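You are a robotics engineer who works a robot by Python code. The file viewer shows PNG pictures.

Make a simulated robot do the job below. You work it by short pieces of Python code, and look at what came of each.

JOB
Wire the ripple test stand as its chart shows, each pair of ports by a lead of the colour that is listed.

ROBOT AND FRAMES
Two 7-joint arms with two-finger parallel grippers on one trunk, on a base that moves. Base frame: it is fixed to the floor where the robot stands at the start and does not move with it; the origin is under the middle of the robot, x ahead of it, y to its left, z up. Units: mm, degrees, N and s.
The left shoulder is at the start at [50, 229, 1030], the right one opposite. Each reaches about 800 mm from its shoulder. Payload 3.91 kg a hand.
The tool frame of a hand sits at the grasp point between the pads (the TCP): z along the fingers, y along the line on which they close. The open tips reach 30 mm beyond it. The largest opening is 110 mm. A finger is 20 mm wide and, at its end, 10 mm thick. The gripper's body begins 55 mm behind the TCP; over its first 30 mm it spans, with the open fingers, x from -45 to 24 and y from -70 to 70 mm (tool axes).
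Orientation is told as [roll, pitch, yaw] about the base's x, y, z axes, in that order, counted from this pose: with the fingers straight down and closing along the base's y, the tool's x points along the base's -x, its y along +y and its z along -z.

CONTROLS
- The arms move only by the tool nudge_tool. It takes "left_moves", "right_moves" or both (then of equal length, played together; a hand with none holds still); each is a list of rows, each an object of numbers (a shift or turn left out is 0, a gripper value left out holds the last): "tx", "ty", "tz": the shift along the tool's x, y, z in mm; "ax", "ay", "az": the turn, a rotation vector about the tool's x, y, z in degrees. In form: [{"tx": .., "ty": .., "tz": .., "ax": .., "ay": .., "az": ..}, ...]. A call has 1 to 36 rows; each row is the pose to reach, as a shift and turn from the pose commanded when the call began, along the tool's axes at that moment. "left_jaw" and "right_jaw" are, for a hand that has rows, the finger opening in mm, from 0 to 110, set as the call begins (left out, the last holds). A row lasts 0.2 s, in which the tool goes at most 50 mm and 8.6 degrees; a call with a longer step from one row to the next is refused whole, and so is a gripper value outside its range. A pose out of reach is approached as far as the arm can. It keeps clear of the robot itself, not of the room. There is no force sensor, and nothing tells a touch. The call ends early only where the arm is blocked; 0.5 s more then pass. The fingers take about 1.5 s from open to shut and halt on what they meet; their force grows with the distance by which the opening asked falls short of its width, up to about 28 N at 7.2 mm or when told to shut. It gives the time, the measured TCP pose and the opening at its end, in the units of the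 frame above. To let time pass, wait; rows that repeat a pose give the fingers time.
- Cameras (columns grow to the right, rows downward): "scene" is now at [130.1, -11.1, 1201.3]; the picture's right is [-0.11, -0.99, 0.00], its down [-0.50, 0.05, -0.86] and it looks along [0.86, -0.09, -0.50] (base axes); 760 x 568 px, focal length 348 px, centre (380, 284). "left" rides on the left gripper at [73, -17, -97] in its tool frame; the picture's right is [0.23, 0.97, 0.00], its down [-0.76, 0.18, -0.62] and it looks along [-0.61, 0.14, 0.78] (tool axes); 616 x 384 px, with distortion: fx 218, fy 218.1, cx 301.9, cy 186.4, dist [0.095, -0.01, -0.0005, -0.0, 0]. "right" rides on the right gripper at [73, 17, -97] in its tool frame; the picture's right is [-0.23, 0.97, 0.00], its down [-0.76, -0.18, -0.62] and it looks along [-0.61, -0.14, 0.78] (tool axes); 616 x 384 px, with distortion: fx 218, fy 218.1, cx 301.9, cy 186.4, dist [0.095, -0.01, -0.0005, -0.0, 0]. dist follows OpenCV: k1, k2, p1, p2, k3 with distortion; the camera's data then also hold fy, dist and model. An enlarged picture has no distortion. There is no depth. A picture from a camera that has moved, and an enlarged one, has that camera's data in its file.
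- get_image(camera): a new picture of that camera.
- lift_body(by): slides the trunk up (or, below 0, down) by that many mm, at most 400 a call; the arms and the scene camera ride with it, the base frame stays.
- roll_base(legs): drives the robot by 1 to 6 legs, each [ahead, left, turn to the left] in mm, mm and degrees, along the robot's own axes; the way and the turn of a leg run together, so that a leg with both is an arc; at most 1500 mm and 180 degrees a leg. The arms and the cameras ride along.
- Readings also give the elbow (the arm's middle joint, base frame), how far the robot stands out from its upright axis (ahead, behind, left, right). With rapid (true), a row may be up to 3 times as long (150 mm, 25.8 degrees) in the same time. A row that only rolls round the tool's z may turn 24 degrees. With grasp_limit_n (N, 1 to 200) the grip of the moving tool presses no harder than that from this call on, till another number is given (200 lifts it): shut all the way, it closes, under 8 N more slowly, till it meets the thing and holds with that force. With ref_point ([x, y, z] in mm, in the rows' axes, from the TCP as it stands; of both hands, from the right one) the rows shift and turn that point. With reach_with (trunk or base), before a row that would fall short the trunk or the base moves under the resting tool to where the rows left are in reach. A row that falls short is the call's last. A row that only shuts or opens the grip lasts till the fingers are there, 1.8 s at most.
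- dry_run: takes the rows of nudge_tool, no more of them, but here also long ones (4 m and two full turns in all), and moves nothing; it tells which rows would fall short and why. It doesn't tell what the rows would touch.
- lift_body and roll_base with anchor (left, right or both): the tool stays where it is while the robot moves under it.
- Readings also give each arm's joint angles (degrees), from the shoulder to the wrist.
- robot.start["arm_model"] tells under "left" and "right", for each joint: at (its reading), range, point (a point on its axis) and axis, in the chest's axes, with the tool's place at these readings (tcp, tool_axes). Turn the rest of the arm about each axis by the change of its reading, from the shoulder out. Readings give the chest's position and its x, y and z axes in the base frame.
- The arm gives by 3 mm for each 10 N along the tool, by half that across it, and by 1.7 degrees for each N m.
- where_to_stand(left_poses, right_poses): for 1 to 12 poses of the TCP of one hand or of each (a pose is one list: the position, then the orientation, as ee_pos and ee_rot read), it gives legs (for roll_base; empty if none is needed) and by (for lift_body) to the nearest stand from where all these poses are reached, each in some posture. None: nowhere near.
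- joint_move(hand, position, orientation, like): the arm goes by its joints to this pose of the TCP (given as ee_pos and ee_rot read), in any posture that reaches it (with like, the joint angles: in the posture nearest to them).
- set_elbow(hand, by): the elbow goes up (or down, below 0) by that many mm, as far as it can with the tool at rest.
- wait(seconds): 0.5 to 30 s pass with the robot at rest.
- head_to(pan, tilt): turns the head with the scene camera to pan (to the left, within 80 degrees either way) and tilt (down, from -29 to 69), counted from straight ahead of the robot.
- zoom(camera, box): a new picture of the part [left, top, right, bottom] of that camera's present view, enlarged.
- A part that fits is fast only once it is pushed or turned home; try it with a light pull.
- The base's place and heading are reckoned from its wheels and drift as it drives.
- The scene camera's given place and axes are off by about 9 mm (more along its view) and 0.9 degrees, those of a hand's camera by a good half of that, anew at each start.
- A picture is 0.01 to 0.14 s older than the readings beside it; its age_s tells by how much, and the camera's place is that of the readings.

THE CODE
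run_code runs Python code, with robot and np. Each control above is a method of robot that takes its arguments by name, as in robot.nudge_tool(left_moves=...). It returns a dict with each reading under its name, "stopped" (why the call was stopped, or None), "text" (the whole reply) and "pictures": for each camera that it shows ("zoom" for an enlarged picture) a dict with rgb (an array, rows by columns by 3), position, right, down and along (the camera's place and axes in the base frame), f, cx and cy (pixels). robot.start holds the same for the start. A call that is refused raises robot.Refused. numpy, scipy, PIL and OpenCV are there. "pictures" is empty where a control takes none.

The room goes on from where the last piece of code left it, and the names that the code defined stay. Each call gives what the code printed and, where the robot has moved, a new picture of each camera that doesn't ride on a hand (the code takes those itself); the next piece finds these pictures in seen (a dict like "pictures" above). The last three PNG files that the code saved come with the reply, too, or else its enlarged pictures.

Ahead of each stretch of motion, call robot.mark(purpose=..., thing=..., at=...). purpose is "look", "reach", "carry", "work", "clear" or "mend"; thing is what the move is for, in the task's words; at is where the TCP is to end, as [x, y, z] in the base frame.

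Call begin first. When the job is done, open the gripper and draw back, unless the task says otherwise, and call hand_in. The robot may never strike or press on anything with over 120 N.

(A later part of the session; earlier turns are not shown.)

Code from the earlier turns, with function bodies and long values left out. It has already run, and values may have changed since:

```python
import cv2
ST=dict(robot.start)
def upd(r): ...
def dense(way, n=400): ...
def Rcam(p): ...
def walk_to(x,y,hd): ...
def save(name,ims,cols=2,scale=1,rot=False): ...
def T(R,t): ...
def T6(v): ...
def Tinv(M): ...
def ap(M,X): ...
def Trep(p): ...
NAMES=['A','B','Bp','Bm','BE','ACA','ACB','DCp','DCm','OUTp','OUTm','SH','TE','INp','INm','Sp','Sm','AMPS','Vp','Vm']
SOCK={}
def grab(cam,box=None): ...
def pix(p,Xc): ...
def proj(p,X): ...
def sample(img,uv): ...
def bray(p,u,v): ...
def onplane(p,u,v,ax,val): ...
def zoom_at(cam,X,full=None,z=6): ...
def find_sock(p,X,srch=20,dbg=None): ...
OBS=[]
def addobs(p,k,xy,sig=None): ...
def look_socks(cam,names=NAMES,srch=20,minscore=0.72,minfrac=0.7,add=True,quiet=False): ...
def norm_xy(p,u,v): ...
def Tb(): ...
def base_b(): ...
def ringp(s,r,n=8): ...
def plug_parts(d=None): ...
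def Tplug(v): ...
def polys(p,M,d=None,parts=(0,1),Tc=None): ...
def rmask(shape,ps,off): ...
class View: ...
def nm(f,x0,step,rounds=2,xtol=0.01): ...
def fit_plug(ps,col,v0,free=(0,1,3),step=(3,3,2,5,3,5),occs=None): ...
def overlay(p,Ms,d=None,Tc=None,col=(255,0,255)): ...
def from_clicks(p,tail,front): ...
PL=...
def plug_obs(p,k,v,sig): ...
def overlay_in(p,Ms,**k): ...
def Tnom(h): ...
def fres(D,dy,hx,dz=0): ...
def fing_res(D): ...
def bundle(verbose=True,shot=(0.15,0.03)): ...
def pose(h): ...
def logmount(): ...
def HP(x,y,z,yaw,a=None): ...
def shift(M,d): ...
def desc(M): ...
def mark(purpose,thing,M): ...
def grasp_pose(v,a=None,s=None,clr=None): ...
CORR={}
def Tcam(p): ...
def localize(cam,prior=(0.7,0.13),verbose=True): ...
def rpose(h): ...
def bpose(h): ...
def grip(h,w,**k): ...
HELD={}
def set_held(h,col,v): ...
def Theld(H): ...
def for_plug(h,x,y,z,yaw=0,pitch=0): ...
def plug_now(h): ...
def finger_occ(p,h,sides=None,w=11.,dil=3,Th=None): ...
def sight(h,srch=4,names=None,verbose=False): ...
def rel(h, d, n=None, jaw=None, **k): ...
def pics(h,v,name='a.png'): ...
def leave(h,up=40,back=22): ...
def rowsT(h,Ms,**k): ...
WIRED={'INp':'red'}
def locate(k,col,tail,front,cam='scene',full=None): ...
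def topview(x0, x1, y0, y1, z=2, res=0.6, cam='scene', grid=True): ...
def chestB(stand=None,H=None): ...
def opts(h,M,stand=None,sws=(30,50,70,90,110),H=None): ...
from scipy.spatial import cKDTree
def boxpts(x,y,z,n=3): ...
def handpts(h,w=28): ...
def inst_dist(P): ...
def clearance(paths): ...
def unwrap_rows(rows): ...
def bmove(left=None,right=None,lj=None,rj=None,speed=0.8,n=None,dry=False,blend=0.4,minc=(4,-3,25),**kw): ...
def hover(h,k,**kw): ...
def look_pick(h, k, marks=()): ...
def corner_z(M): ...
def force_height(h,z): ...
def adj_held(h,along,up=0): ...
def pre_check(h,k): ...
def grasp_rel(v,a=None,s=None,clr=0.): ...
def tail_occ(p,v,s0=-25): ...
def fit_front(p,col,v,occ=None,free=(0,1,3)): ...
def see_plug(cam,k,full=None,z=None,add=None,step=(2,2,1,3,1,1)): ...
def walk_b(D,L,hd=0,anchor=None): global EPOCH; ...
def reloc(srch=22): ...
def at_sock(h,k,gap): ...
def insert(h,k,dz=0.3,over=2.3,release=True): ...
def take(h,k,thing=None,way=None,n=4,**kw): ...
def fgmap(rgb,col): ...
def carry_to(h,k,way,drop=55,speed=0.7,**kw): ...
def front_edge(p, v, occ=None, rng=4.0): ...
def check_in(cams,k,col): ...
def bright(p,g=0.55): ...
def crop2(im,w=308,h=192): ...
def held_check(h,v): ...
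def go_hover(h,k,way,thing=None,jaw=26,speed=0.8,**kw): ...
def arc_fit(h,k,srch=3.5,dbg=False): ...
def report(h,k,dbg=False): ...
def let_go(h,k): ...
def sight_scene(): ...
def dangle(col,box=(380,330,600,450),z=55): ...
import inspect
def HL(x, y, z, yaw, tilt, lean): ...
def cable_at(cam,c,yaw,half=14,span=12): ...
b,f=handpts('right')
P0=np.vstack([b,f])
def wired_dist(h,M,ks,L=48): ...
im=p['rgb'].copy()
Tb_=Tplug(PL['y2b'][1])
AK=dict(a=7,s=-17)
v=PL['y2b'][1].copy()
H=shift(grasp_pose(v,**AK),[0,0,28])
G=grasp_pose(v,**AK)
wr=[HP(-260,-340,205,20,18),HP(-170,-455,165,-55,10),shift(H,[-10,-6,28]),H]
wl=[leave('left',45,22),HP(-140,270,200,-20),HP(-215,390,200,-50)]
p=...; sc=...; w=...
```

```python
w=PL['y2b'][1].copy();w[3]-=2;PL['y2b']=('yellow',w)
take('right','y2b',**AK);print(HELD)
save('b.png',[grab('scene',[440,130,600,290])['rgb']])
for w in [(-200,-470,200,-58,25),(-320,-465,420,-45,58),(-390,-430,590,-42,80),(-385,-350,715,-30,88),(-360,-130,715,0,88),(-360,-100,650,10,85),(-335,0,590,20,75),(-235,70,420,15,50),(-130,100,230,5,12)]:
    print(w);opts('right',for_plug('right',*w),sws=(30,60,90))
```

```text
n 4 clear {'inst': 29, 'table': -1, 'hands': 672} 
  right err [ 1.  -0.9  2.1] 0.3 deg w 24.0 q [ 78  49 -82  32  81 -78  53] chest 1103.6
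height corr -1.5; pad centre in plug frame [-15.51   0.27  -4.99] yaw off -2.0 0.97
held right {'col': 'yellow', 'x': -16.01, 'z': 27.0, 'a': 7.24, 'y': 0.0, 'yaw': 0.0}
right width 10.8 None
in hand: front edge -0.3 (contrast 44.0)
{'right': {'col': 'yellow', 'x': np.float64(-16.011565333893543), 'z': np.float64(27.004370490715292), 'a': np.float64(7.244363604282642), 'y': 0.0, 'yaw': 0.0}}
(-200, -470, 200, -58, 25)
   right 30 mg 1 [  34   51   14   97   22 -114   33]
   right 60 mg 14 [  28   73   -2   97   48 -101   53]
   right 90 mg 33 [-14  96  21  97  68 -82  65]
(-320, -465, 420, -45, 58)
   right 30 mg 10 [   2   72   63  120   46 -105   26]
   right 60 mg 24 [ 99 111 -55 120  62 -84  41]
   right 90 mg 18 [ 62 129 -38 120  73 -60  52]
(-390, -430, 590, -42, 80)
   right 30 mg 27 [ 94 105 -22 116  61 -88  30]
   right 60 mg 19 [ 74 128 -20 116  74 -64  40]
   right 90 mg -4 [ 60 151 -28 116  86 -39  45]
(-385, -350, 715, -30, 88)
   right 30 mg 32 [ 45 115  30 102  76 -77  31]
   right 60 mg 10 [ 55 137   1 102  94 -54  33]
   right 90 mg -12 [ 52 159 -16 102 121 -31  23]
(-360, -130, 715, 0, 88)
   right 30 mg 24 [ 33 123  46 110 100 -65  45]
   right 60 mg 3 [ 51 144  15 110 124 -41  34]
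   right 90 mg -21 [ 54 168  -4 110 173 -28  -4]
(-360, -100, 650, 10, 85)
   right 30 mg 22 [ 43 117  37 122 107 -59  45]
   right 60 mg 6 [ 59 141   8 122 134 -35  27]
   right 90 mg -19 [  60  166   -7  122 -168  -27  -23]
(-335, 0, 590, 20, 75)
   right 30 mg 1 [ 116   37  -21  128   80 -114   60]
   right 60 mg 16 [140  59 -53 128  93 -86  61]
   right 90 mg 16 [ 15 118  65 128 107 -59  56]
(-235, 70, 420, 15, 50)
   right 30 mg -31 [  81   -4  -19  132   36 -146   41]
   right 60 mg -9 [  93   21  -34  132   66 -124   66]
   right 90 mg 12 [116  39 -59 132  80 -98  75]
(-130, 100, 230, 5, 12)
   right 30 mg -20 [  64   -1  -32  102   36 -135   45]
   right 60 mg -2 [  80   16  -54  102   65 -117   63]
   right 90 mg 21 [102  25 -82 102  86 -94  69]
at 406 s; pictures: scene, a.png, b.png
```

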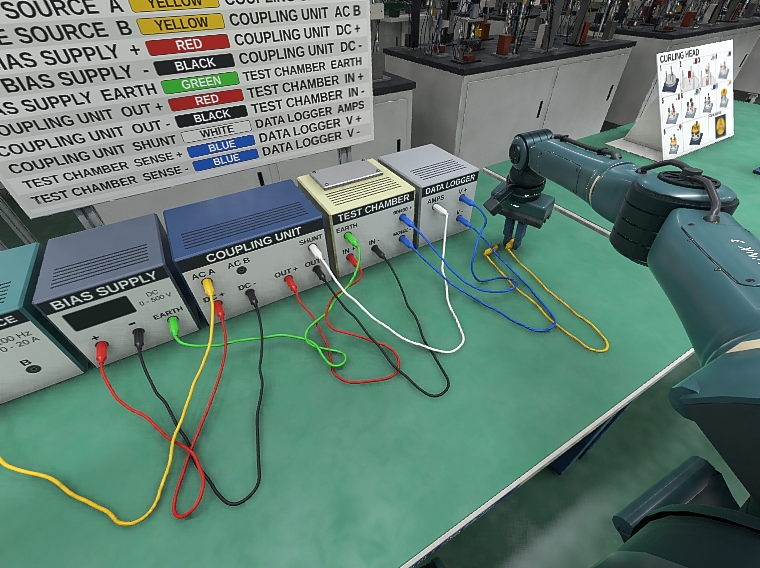

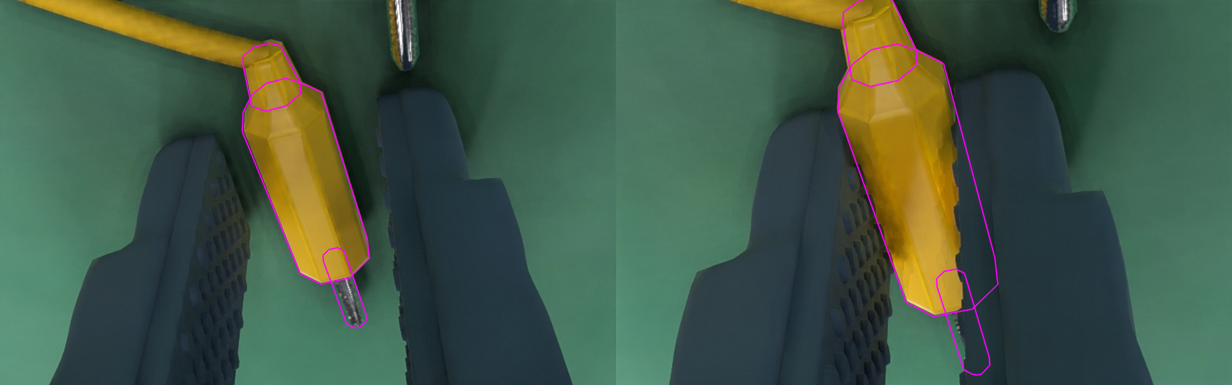

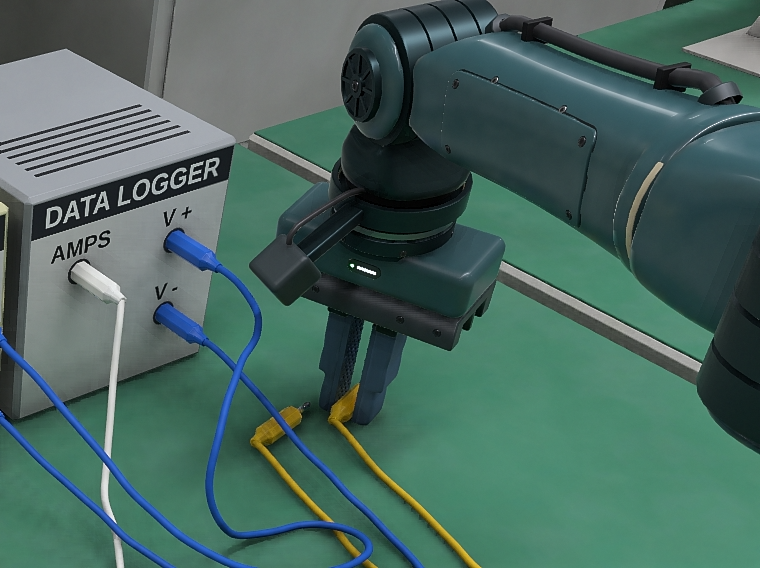

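```python
way=[shift(bpose('right'),[-12,-14,35])]+[for_plug('right',*w) for w in [(-215,-505,200,-60,25),(-345,-525,410,-50,58),(-400,-490,580,-45,78),(-385,-400,715,-33,86)]]
mark('carry','second yellow lead to COUPLING UNIT AC B',at_sock('right','ACB',0))
if bmove(right=way,dry=True,n=27,blend=1.0):
    bmove(right=way,n=27,blend=1.0)
    save('a.png',[grab('scene',[420,170,680,400])['rgb'],grab('right')['rgb']])
```

```text
n 27 clear {'inst': 37, 'table': 11, 'hands': 657} 
n 27 clear {'inst': 37, 'table': 11, 'hands': 657} 
  right err [-0.2  0.6 -2.6] 0.2 deg w 10.7 q [ 131   68  -31   95   43 -106    8] chest 1099.2
at 412 s; pictures: scene, a.png
```

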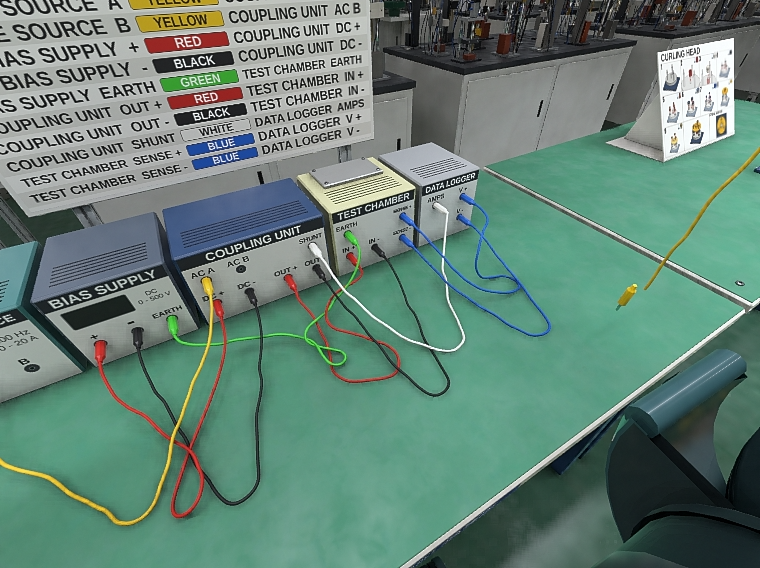

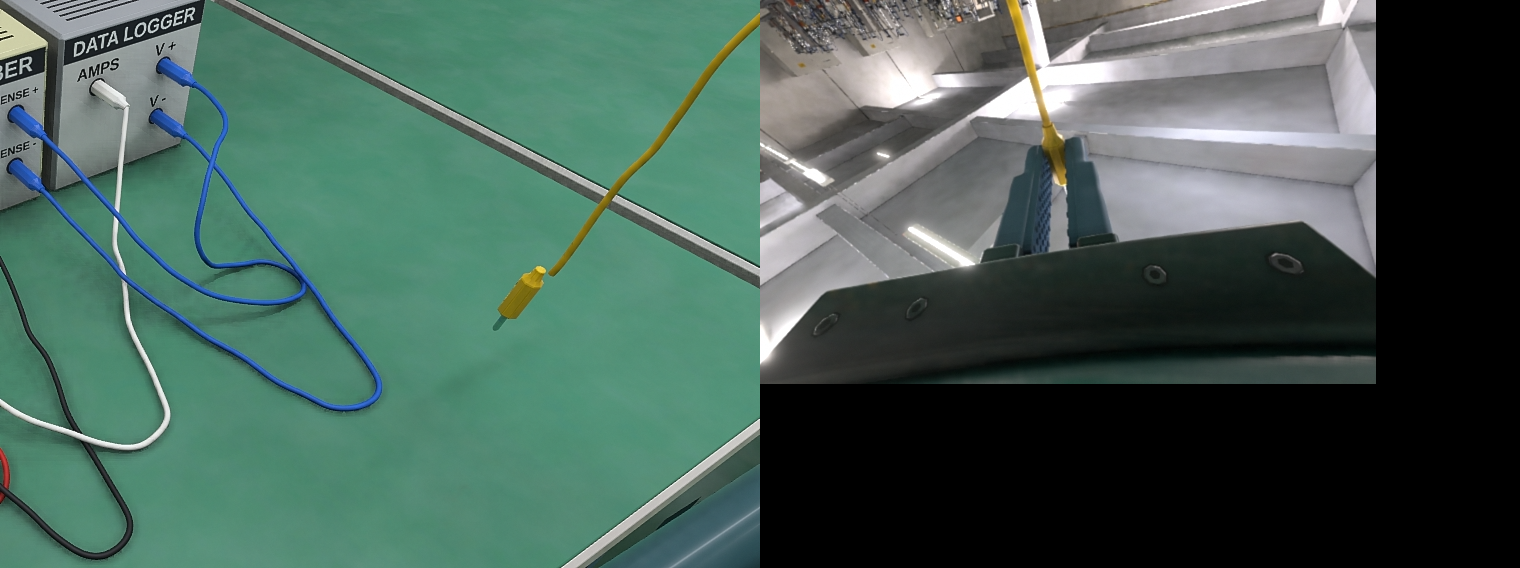

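```python
p=grab('scene',[580,250,690,332]);save('a.png',[p['rgb']]);print(p.get('age_s'))
print(onplane(grab('scene'),628,295,2,70))
way1=[for_plug('right',*w) for w in [(-372,-260,712,-18,86),(-355,-120,700,0,85),(-350,-70,650,10,83),(-330,35,590,20,72)]]
print(bmove(right=way1,dry=True,n=18,blend=1.0))
PRE=at_sock('right','ACB',24)
way2=[for_plug('right',*w) for w in [(-235,80,425,15,45),(-125,100,235,5,10)]]
print(bmove(right=way1+way2+[shift(PRE,[-14,0,35]),shift(PRE,[-5,0,8]),PRE],dry=True,speed=0.7,blend=0.3))
```

```text
0.026
[-349.55 -412.11   70.  ]
n 18 clear {'inst': 523, 'table': 484, 'hands': 384} 
True
n 31 clear {'inst': 28, 'table': 89, 'hands': 196} 
True
at 415 s; pictures: scene, a.png
```

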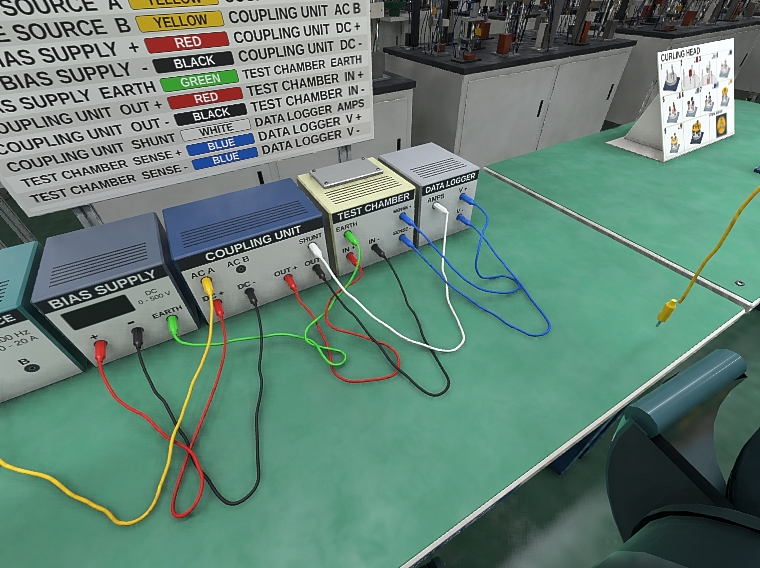

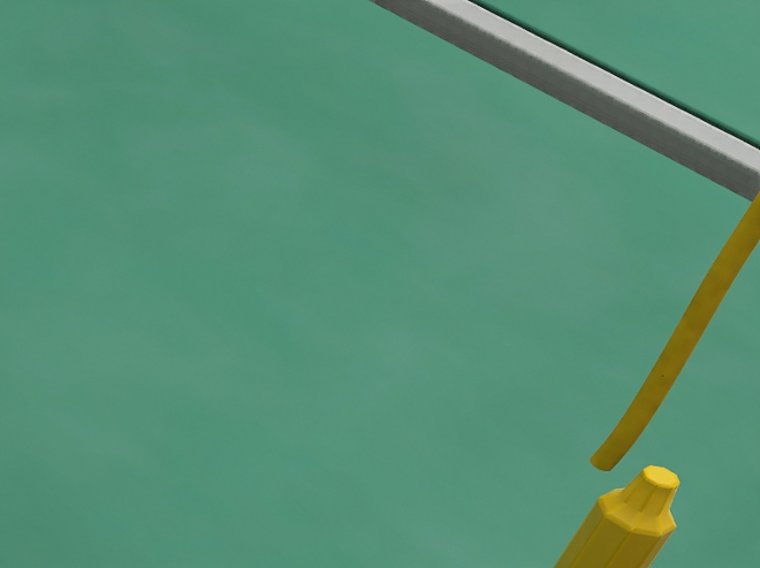

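```python
way1=[for_plug('right',*w) for w in [(-378,-270,690,-18,86),(-370,-140,635,0,82),(-352,-20,615,15,78),(-318,70,575,22,70)]]
way2=[for_plug('right',*w) for w in [(-205,120,430,15,42),(-115,105,240,5,10)]]
full=way1+way2+[shift(PRE,[-14,0,35]),shift(PRE,[-5,0,8]),PRE]
if bmove(right=full,dry=True,n=36,blend=0.3):
    v,w=carry_to('right','ACB',way1+way2,drop=35,n=36)
```

```text
n 36 clear {'inst': 28, 'table': 89, 'hands': 193} 
n 36 clear {'inst': 28, 'table': 89, 'hands': 193} 
  right err [-0.3  0.5  0.4] 0.1 deg w 10.7 q [ 89  11 -87  64  82 -87  50] chest 1103.6
ACB plug-sock [-23.84  -0.49   0.69] ang [-0.02  0.11 -0.1 ] w 10.7 ['ACB~(0.9 -0.7 n24)', 'Bm~(1.9 -1.1 n84)', 'BE~(1.6 -1.0 n76)', 'DCp~(1.2 -0.9 n60)', 'OUTp~(0.8 -0.9 n75)', 'OUTm~(0.6 -0.9 n85)', 'SH~(0.6 -0.7 n78)', 'TE~(0.3 -0.7 n77)', 'INp~(0.4 -0.8 n51)'] max res 0.11
in hand: front edge -0.8 (contrast 14.1)
at 426 s; pictures: scene, a.png
```

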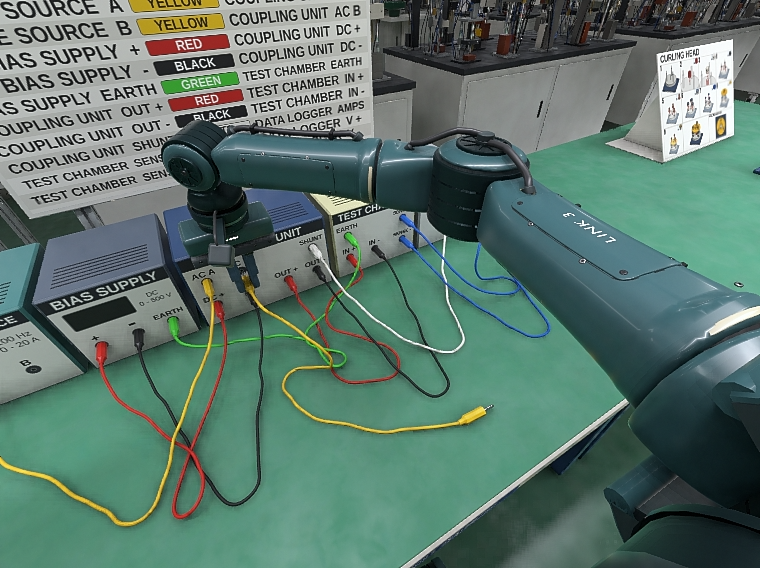

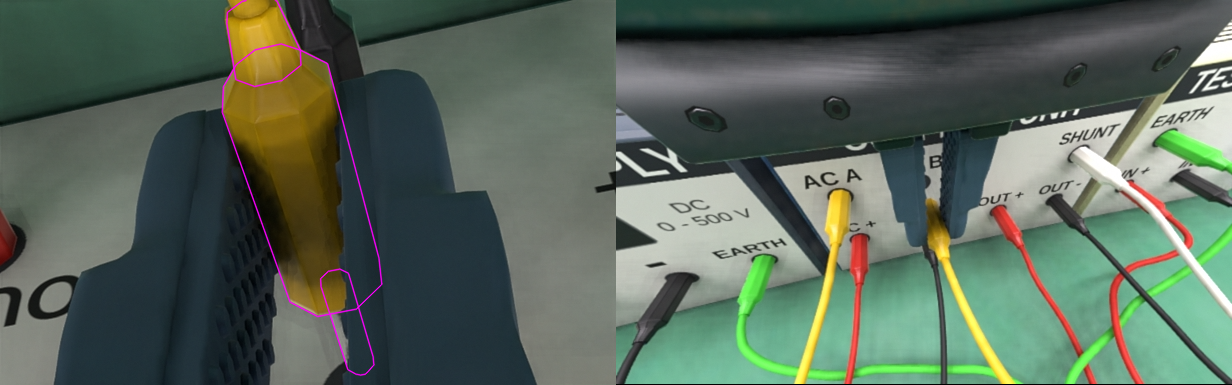

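```python
ok=insert('right','ACB',dz=0.5); print(ok)
```

```text
in hand: front edge -0.8 (contrast 14.0)
ACB plug-sock [-12.19   0.09   0.56] ang [-0.02 -0.15 -0.06] w 10.7 ['ACB~(0.8 -0.7 n37)', 'Bm~(1.0 -0.8 n86)', 'BE~(0.9 -0.8 n79)', 'DCp~(0.8 -0.7 n64)', 'OUTp~(0.9 -0.8 n77)', 'OUTm~(0.9 -0.8 n87)', 'SH~(0.9 -0.8 n79)', 'TE~(1.0 -0.7 n77)', 'INp~(0.9 -0.8 n47)'] max res 0.07
in hand: front edge -0.1 (contrast 8.0)
ACB plug-sock [-0.24  0.04  0.69] ang [ 0.04 -0.63 -0.15] w 10.7 ['Bm~(0.1 -0.3 n85)', 'BE~(-0.1 -0.2 n77)', 'DCp~(-0.5 -0.0 n57)', 'OUTp~(-0.5 0.2 n77)', 'OUTm~(-0.4 0.3 n86)', 'SH~(-0.5 0.3 n79)', 'TE~(-0.4 0.5 n77)'] max res 0.15
in hand: front edge -0.3 (contrast 7.1)
extra give 2.5
ACB plug-sock [0.21 0.63 0.55] ang [0.04 0.01 0.03] w 26.0 ['ACB~(0.3 1.2 n37)', 'Bm~(-0.0 1.5 n86)', 'BE~(0.1 1.4 n78)', 'ACA~(0.0 1.3 n30)', 'DCp~(0.1 1.3 n61)', 'DCm~(0.4 1.2 n36)', 'OUTp~(0.6 1.1 n77)', 'OUTm~(0.8 1.1 n85)', 'SH~(0.7 1.0 n79)', 'TE~(1.0 0.9 n77)'] max res 0.12
right ACB in socket: gap -1.0 lat -0.0 score 0.98; edge gap -0.2 (5.4)
True
at 430 s; pictures: scene, a.png
```

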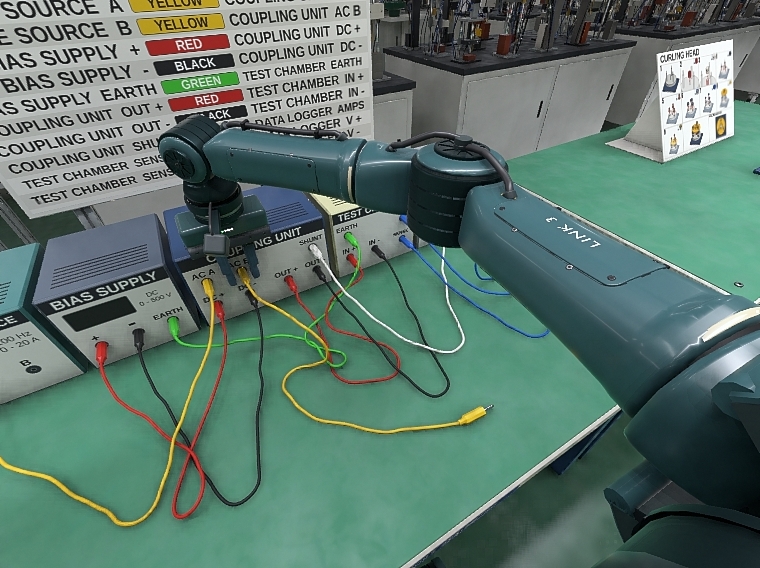

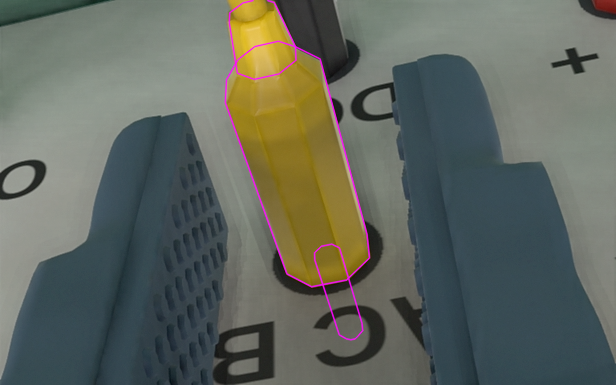

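```python
ia=locate('y2a','yellow',(465,420),(484,410));save('b.png',[ia])
H=hover('left','y2a');print(desc(H));opts('left',H,sws=(70,90,110))
wr=[leave('right',45,22),HP(-150,-90,235,5,14),HP(-250,-290,245,15,20),HP(-290,-400,240,15,22)];opts('right',wr[-1],sws=(50,70,90))
wl=[HP(-260,250,180,-72),HP(-325,40,130,-98),shift(H,[0,0,20]),H]
print(bmove(left=wl,right=wr,dry=True,speed=0.85))
```

```text
y2a [-360.37 -120.47    6.    -94.3 ] 0.95
(-358.1 -90.1 60.2 | 0.0 -22.0 -94.3)
   left 70 mg 7 [ 69 -16 -87  89  65 -76  12]
   left 90 mg 6 [ 84 -17 -98  89  78 -63  17]
   left 110 mg 3 [  98  -20 -108   89   91  -49   19]
   right 50 mg 6 [  -5   73   45   98   84 -109  -19]
   right 70 mg 21 [113 100 -88  98  97 -94 -19]
   right 90 mg 36 [ 54 107 -44  98 110 -79 -22]
n 17 clear {'inst': 12, 'table': 29, 'hands': 189} 
True
at 430 s; pictures: scene, b.png
```

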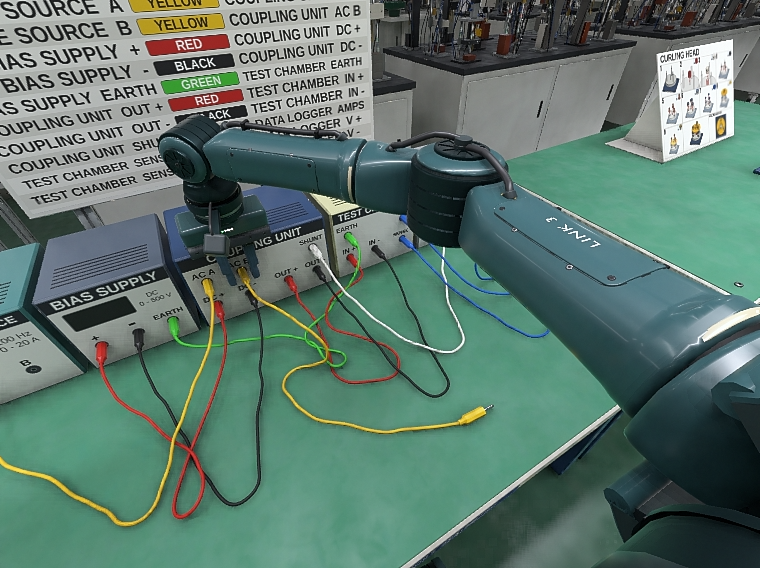

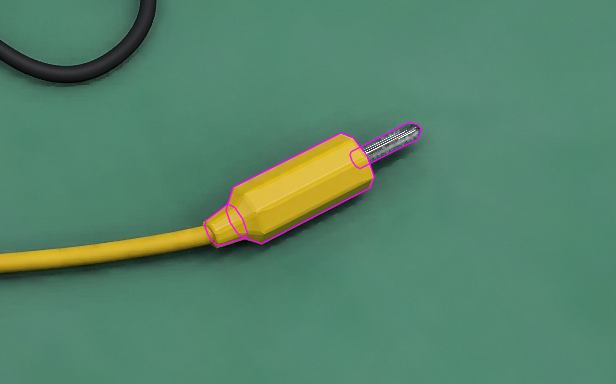

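```python
mark('reach','second yellow lead, free plug',grasp_pose(PL['y2a'][1]))
bmove(left=wl,right=wr,speed=0.85,lj=26)
w,sc,p=look_pick('left','y2a');save('a.png',[overlay(p,[Tplug(w)]),grab('left')])
if sc>0.85: take('left','y2a',thing='second yellow lead, free plug')
```

```text
n 17 clear {'inst': 12, 'table': 29, 'hands': 189} 
  left err [-3.1  1.   1.5] 0.5 deg w 25.9 q [ 76 -16 -92  89  71 -71  15] chest 1101.8
  right err [-2.2  0.1 -2. ] 0.2 deg w 26.0 q [ 92 101 -71  98 100 -90 -20] chest 1101.8
y2a seen [-361.07 -118.93    6.    -94.43] moved [-0.7   1.53 -0.14] 0.98 []
n 4 clear {'inst': 281, 'table': -1, 'hands': 271} 
  left err [ 1.3  0.6 -0.3] 0.3 deg w 25.9 q [ 73 -16 -94  88  69 -68  14] chest 1101.6
height corr 0.9; pad centre in plug frame [-19.63   0.07  -2.49] yaw off 0.3 0.97
held left {'col': 'yellow', 'x': -19.12, 'z': 35.07, 'a': 22.09, 'y': 0.0, 'yaw': 0.0}
left width 11.1 None
in hand: front edge -0.3 (contrast 18.8)
at 436 s; pictures: scene, a.png
```

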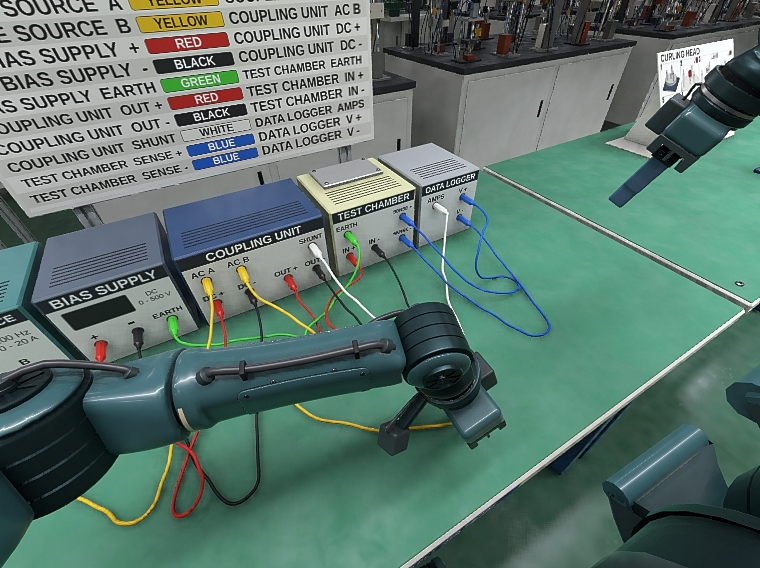

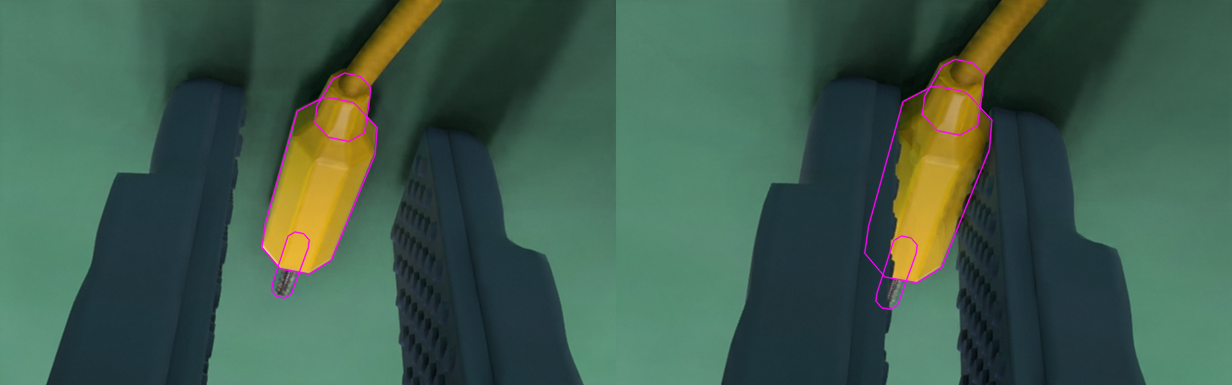

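```python
way=[shift(bpose('left'),[3,5,40]),for_plug('left',-315,-20,140,-70),for_plug('left',-235,190,210,-35),for_plug('left',-135,370,180,-8)]
v,w=carry_to('left','B',way,drop=45,speed=0.8)
```

```text
n 22 clear {'inst': 34, 'table': 14, 'hands': 275} 
  left err [ 1.4 -3.7  0.5] 0.4 deg w 11.1 q [ 72  52 -75  97  63 -77  48] chest 1101.5
B plug-sock [-23.02  -2.9    0.23] ang [-0.34 -0.   -0.04] w 11.1 ['B~(-1.1 0.5 n50)', 'A~(-1.4 0.6 n48)', 'Bp~(-1.0 0.6 n50)', 'Bm~(-0.9 0.5 n81)', 'BE~(-1.0 0.6 n68)'] max res 0.06
in hand: front edge -0.2 (contrast 2.9)
at 441 s; pictures: scene, a.png
```

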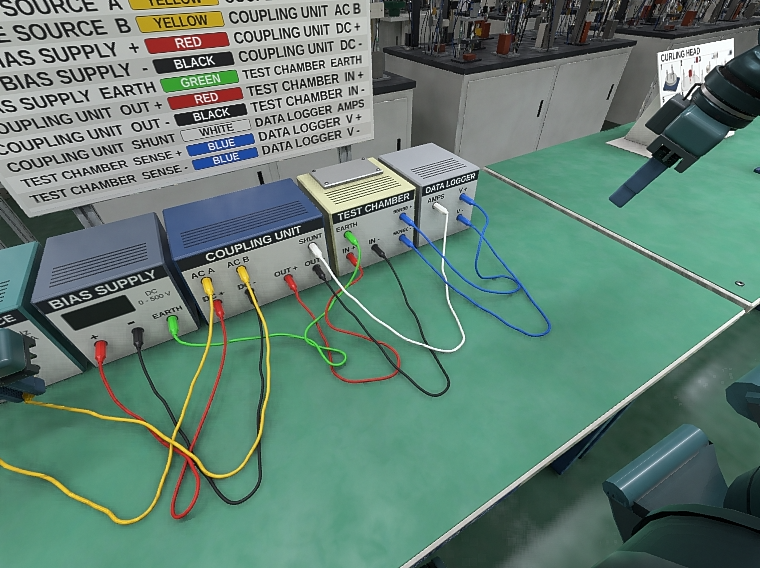

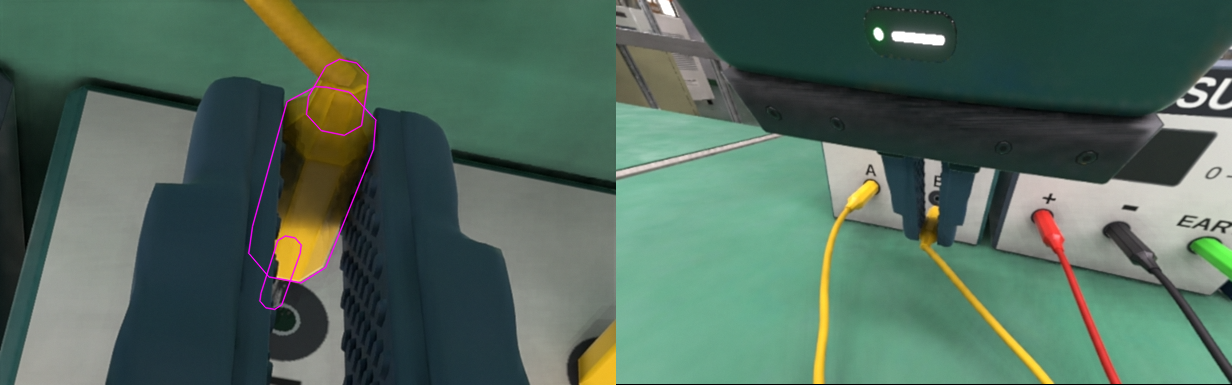

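```python
ok=insert('left','B',dz=0.5); print(ok)
```

```text
in hand: front edge -0.1 (contrast 2.9)
B plug-sock [-12.23   0.38   0.56] ang [-0.01 -0.3  -0.09] w 11.1 ['B~(-0.4 -0.5 n31)', 'A~(-0.3 -0.5 n41)', 'Bp~(-0.9 -0.4 n49)', 'Bm~(-1.1 -0.4 n81)', 'BE~(-1.3 -0.4 n53)'] max res 0.09
in hand: front edge -0.3 (contrast 14.7)
B plug-sock [-0.77  0.33  0.6 ] ang [-0.09 -0.76 -0.15] w 11.1 ['A~(-1.2 -0.2 n41)', 'Bp~(-1.5 -0.3 n47)', 'Bm~(-1.7 -0.4 n81)'] max res 0.07
in hand: front edge -0.4 (contrast 4.4)
extra give 3.1
B plug-sock [0.49 1.98 1.43] ang [ 0.42 -0.06  0.04] w 25.8 ['Bp~(-1.2 -0.6 n47)', 'Bm~(-1.3 -0.6 n80)'] max res 0.06
left B in socket: gap -1.6 lat 0.1 score 0.97; edge gap -0.4 (4.9)
True
at 444 s; pictures: scene, a.png
```

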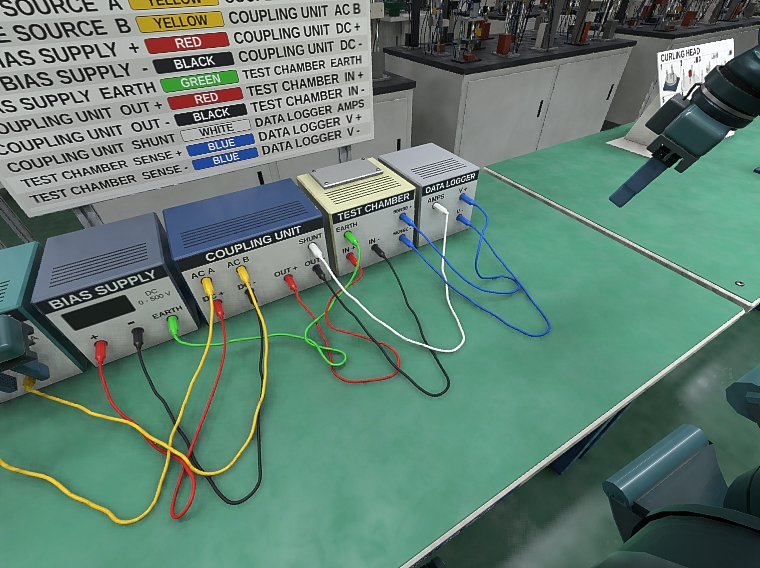

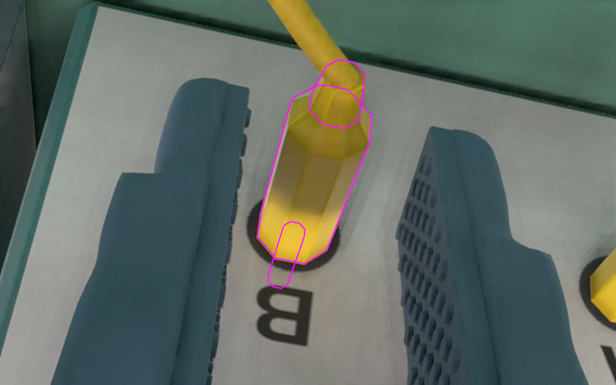

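```python
wl=[leave('left',50,22),HP(-150,490,210,-8),HP(-270,640,240,-15)]
mark('clear','wired ripple test stand',wl[-1])
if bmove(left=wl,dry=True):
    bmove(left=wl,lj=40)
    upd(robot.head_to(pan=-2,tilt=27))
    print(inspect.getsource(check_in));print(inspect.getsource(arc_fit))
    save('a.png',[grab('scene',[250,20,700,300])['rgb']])
```

```text
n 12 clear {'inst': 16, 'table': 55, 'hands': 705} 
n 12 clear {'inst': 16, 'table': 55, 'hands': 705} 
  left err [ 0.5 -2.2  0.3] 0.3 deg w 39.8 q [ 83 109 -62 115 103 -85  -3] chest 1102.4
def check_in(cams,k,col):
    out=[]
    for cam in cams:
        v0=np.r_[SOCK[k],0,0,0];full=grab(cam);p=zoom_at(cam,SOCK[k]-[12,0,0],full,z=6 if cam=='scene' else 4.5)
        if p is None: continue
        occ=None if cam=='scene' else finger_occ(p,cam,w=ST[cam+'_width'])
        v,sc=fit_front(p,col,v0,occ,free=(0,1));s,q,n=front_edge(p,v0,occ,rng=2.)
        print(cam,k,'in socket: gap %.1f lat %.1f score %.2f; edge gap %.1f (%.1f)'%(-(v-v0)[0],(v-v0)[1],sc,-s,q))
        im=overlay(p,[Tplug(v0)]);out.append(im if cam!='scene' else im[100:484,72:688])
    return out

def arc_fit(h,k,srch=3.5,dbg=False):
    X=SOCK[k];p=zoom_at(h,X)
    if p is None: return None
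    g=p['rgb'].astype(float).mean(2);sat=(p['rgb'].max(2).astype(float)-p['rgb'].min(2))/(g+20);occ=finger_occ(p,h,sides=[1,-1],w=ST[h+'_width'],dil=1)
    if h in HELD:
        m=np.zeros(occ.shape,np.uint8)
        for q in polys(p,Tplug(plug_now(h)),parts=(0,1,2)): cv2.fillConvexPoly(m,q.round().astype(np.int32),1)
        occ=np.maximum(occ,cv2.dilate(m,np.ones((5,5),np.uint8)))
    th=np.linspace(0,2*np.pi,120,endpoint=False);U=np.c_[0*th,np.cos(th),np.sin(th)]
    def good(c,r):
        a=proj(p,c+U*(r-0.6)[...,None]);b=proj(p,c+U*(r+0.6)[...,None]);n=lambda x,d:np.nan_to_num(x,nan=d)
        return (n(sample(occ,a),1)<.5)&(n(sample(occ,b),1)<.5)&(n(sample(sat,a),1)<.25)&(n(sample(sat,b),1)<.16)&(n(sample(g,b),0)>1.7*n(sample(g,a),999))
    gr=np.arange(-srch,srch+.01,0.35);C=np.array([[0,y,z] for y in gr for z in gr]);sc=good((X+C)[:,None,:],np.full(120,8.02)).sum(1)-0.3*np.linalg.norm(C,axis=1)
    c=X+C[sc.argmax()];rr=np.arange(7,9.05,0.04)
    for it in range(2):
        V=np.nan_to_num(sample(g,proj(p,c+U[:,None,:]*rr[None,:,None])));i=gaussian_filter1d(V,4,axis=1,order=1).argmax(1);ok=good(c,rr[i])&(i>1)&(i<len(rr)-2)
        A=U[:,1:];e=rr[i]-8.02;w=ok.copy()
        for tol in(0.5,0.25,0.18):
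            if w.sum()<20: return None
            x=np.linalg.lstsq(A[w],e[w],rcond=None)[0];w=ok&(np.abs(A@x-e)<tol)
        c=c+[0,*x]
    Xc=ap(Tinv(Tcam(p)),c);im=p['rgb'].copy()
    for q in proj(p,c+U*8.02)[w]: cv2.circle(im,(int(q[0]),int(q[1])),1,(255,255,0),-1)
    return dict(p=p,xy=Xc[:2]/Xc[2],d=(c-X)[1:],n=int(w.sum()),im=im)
at 448 s; pictures: scene, a.png
```

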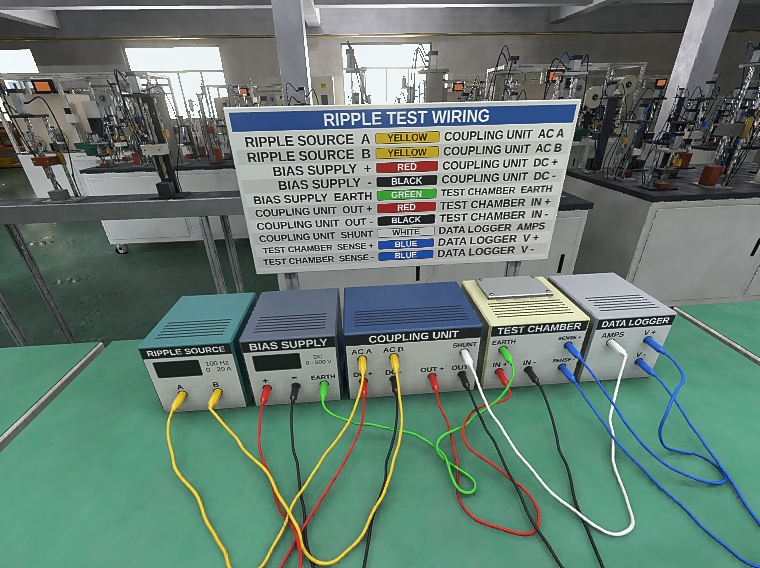

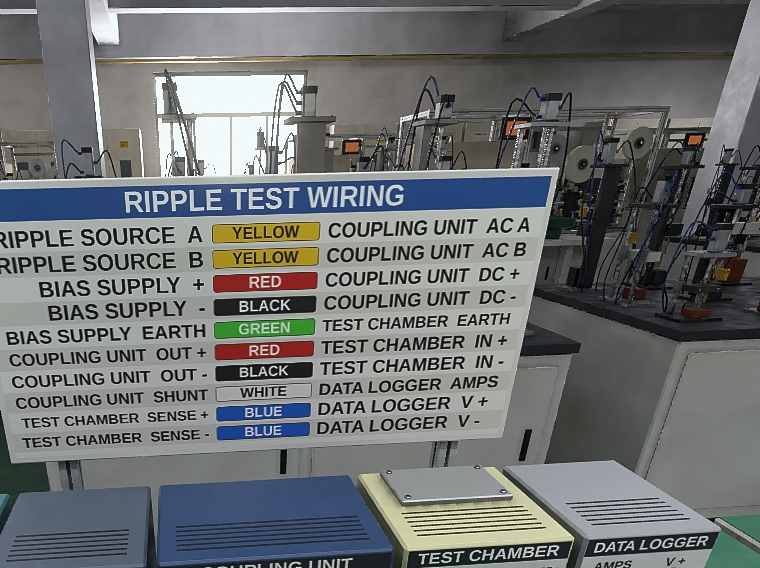

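```python
OBS[:]=[o for o in OBS if not(o['cam']=='scene' and o['t']==ST['t'])];CORR.pop(('scene',ST['t']),None)
s=[]
for j in NAMES:
    try:
        X=SOCK[j];p=zoom_at('scene',X,z=6)
        g=p['rgb'].astype(float).mean(2);sat=(p['rgb'].max(2).astype(float)-p['rgb'].min(2))/(g+20)
        th=np.linspace(0.15,np.pi-0.15,40);U=np.c_[0*th,np.cos(th),np.sin(th)]
        gr=np.arange(-3,3.01,0.2);C=np.array([[0,y,z] for y in gr for z in gr]);c=(X+C)[:,None,:]
        sc=(np.nan_to_num(sample(g,proj(p,c+U*8.6)))-np.nan_to_num(sample(g,proj(p,c+U*7.4)))).mean(1);d=C[sc.argmax()]
        s.append('%s(%.1f %.1f)'%(j,d[1],d[2]))
    except Exception as e: s.append(j+' '+str(e))
print(s)
tiles=[]
for k in NAMES:
    im=check_in(['scene'],k,WIRED[k])[0];h_,w_=im.shape[:2];t=np.ascontiguousarray(im[h_//2-110:h_//2+130,w_//2-120:w_//2+120]);cv2.putText(t,k,(4,18),cv2.FONT_HERSHEY_SIMPLEX,.6,(0,0,255),2);tiles.append(t)
save('a.png',tiles,cols=5)
```

```text
['A(0.2 -0.2)', 'B(0.2 -0.2)', 'Bp(0.2 -0.2)', 'Bm(0.2 -0.2)', 'BE(0.0 -0.4)', 'ACA(-0.2 -0.2)', 'ACB(0.0 -0.4)', 'DCp(0.0 -0.2)', 'DCm(0.4 -0.4)', 'OUTp(0.0 -0.4)', 'OUTm(0.0 -0.4)', 'SH(0.0 -0.4)', 'TE(0.2 -0.2)', 'INp(0.0 -0.4)', 'INm(-0.2 0.0)', 'Sp(-0.4 0.0)', 'Sm(-0.2 0.0)', 'AMPS(-0.4 0.0)', 'Vp(-0.2 0.2)', 'Vm(-0.2 0.2)']
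scene A in socket: gap -0.8 lat 0.2 score 0.99; edge gap 0.1 (2.2)
scene B in socket: gap -1.0 lat 0.1 score 0.99; edge gap -0.0 (2.3)
scene Bp in socket: gap -0.8 lat -0.1 score 0.97; edge gap -1.9 (2.0)
scene Bm in socket: gap -3.3 lat 0.2 score 0.97; edge gap -1.9 (21.3)
scene BE in socket: gap -0.5 lat 0.1 score 0.98; edge gap 0.1 (2.4)
scene ACA in socket: gap -1.0 lat -0.1 score 0.99; edge gap 0.1 (3.1)
scene ACB in socket: gap -1.1 lat -0.2 score 0.99; edge gap -0.0 (3.0)
scene DCp in socket: gap -0.5 lat -0.3 score 0.44; edge gap -0.1 (2.1)
scene DCm in socket: gap -16.6 lat 2.1 score 0.65; edge gap -1.9 (10.3)
scene OUTp in socket: gap -0.9 lat -0.1 score 0.96; edge gap -1.9 (2.1)
scene OUTm in socket: gap -8.3 lat 0.1 score 0.82; edge gap -1.9 (15.8)
scene SH in socket: gap 0.1 lat -0.1 score 0.98; edge gap -0.0 (3.5)
scene TE in socket: gap -0.5 lat 0.1 score 0.96; edge gap 0.1 (2.6)
scene INp in socket: gap -0.7 lat -0.1 score 0.97; edge gap -1.9 (2.6)
scene INm in socket: gap -2.2 lat 0.2 score 0.98; edge gap -1.9 (13.4)
scene Sp in socket: gap -0.7 lat 0.1 score 0.97; edge gap -1.9 (2.8)
scene Sm in socket: gap -0.3 lat -0.2 score 0.96; edge gap -1.8 (2.3)
scene AMPS in socket: gap -31.2 lat -52.9 score 0.91; edge gap 0.1 (2.8)
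scene Vp in socket: gap -0.9 lat -0.4 score 0.95; edge gap -1.7 (2.7)
scene Vm in socket: gap -0.9 lat -0.3 score 0.96; edge gap -1.6 (2.6)
at 448 s; pictures: a.png
```

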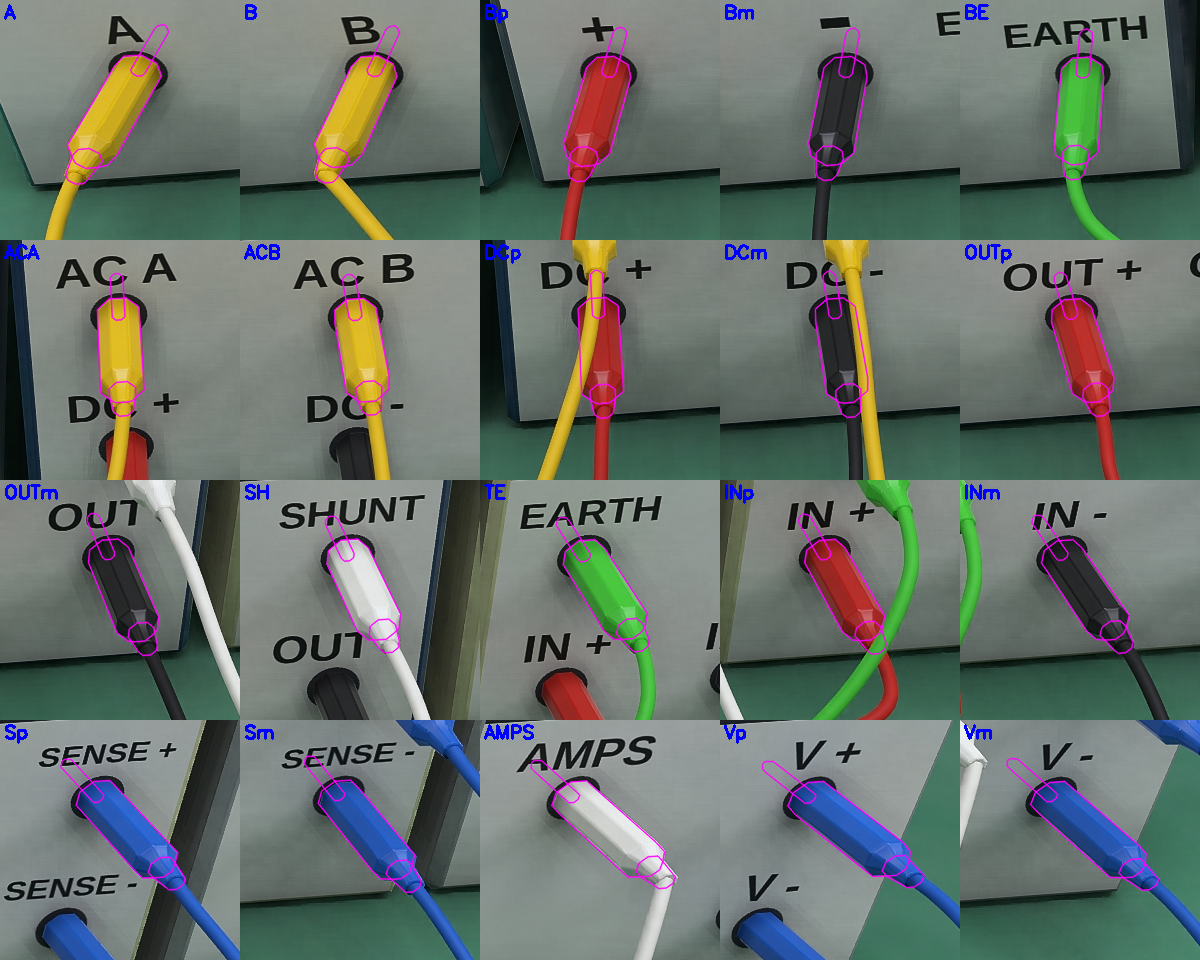

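Request:
hand_in()

```text
Handed in.
```

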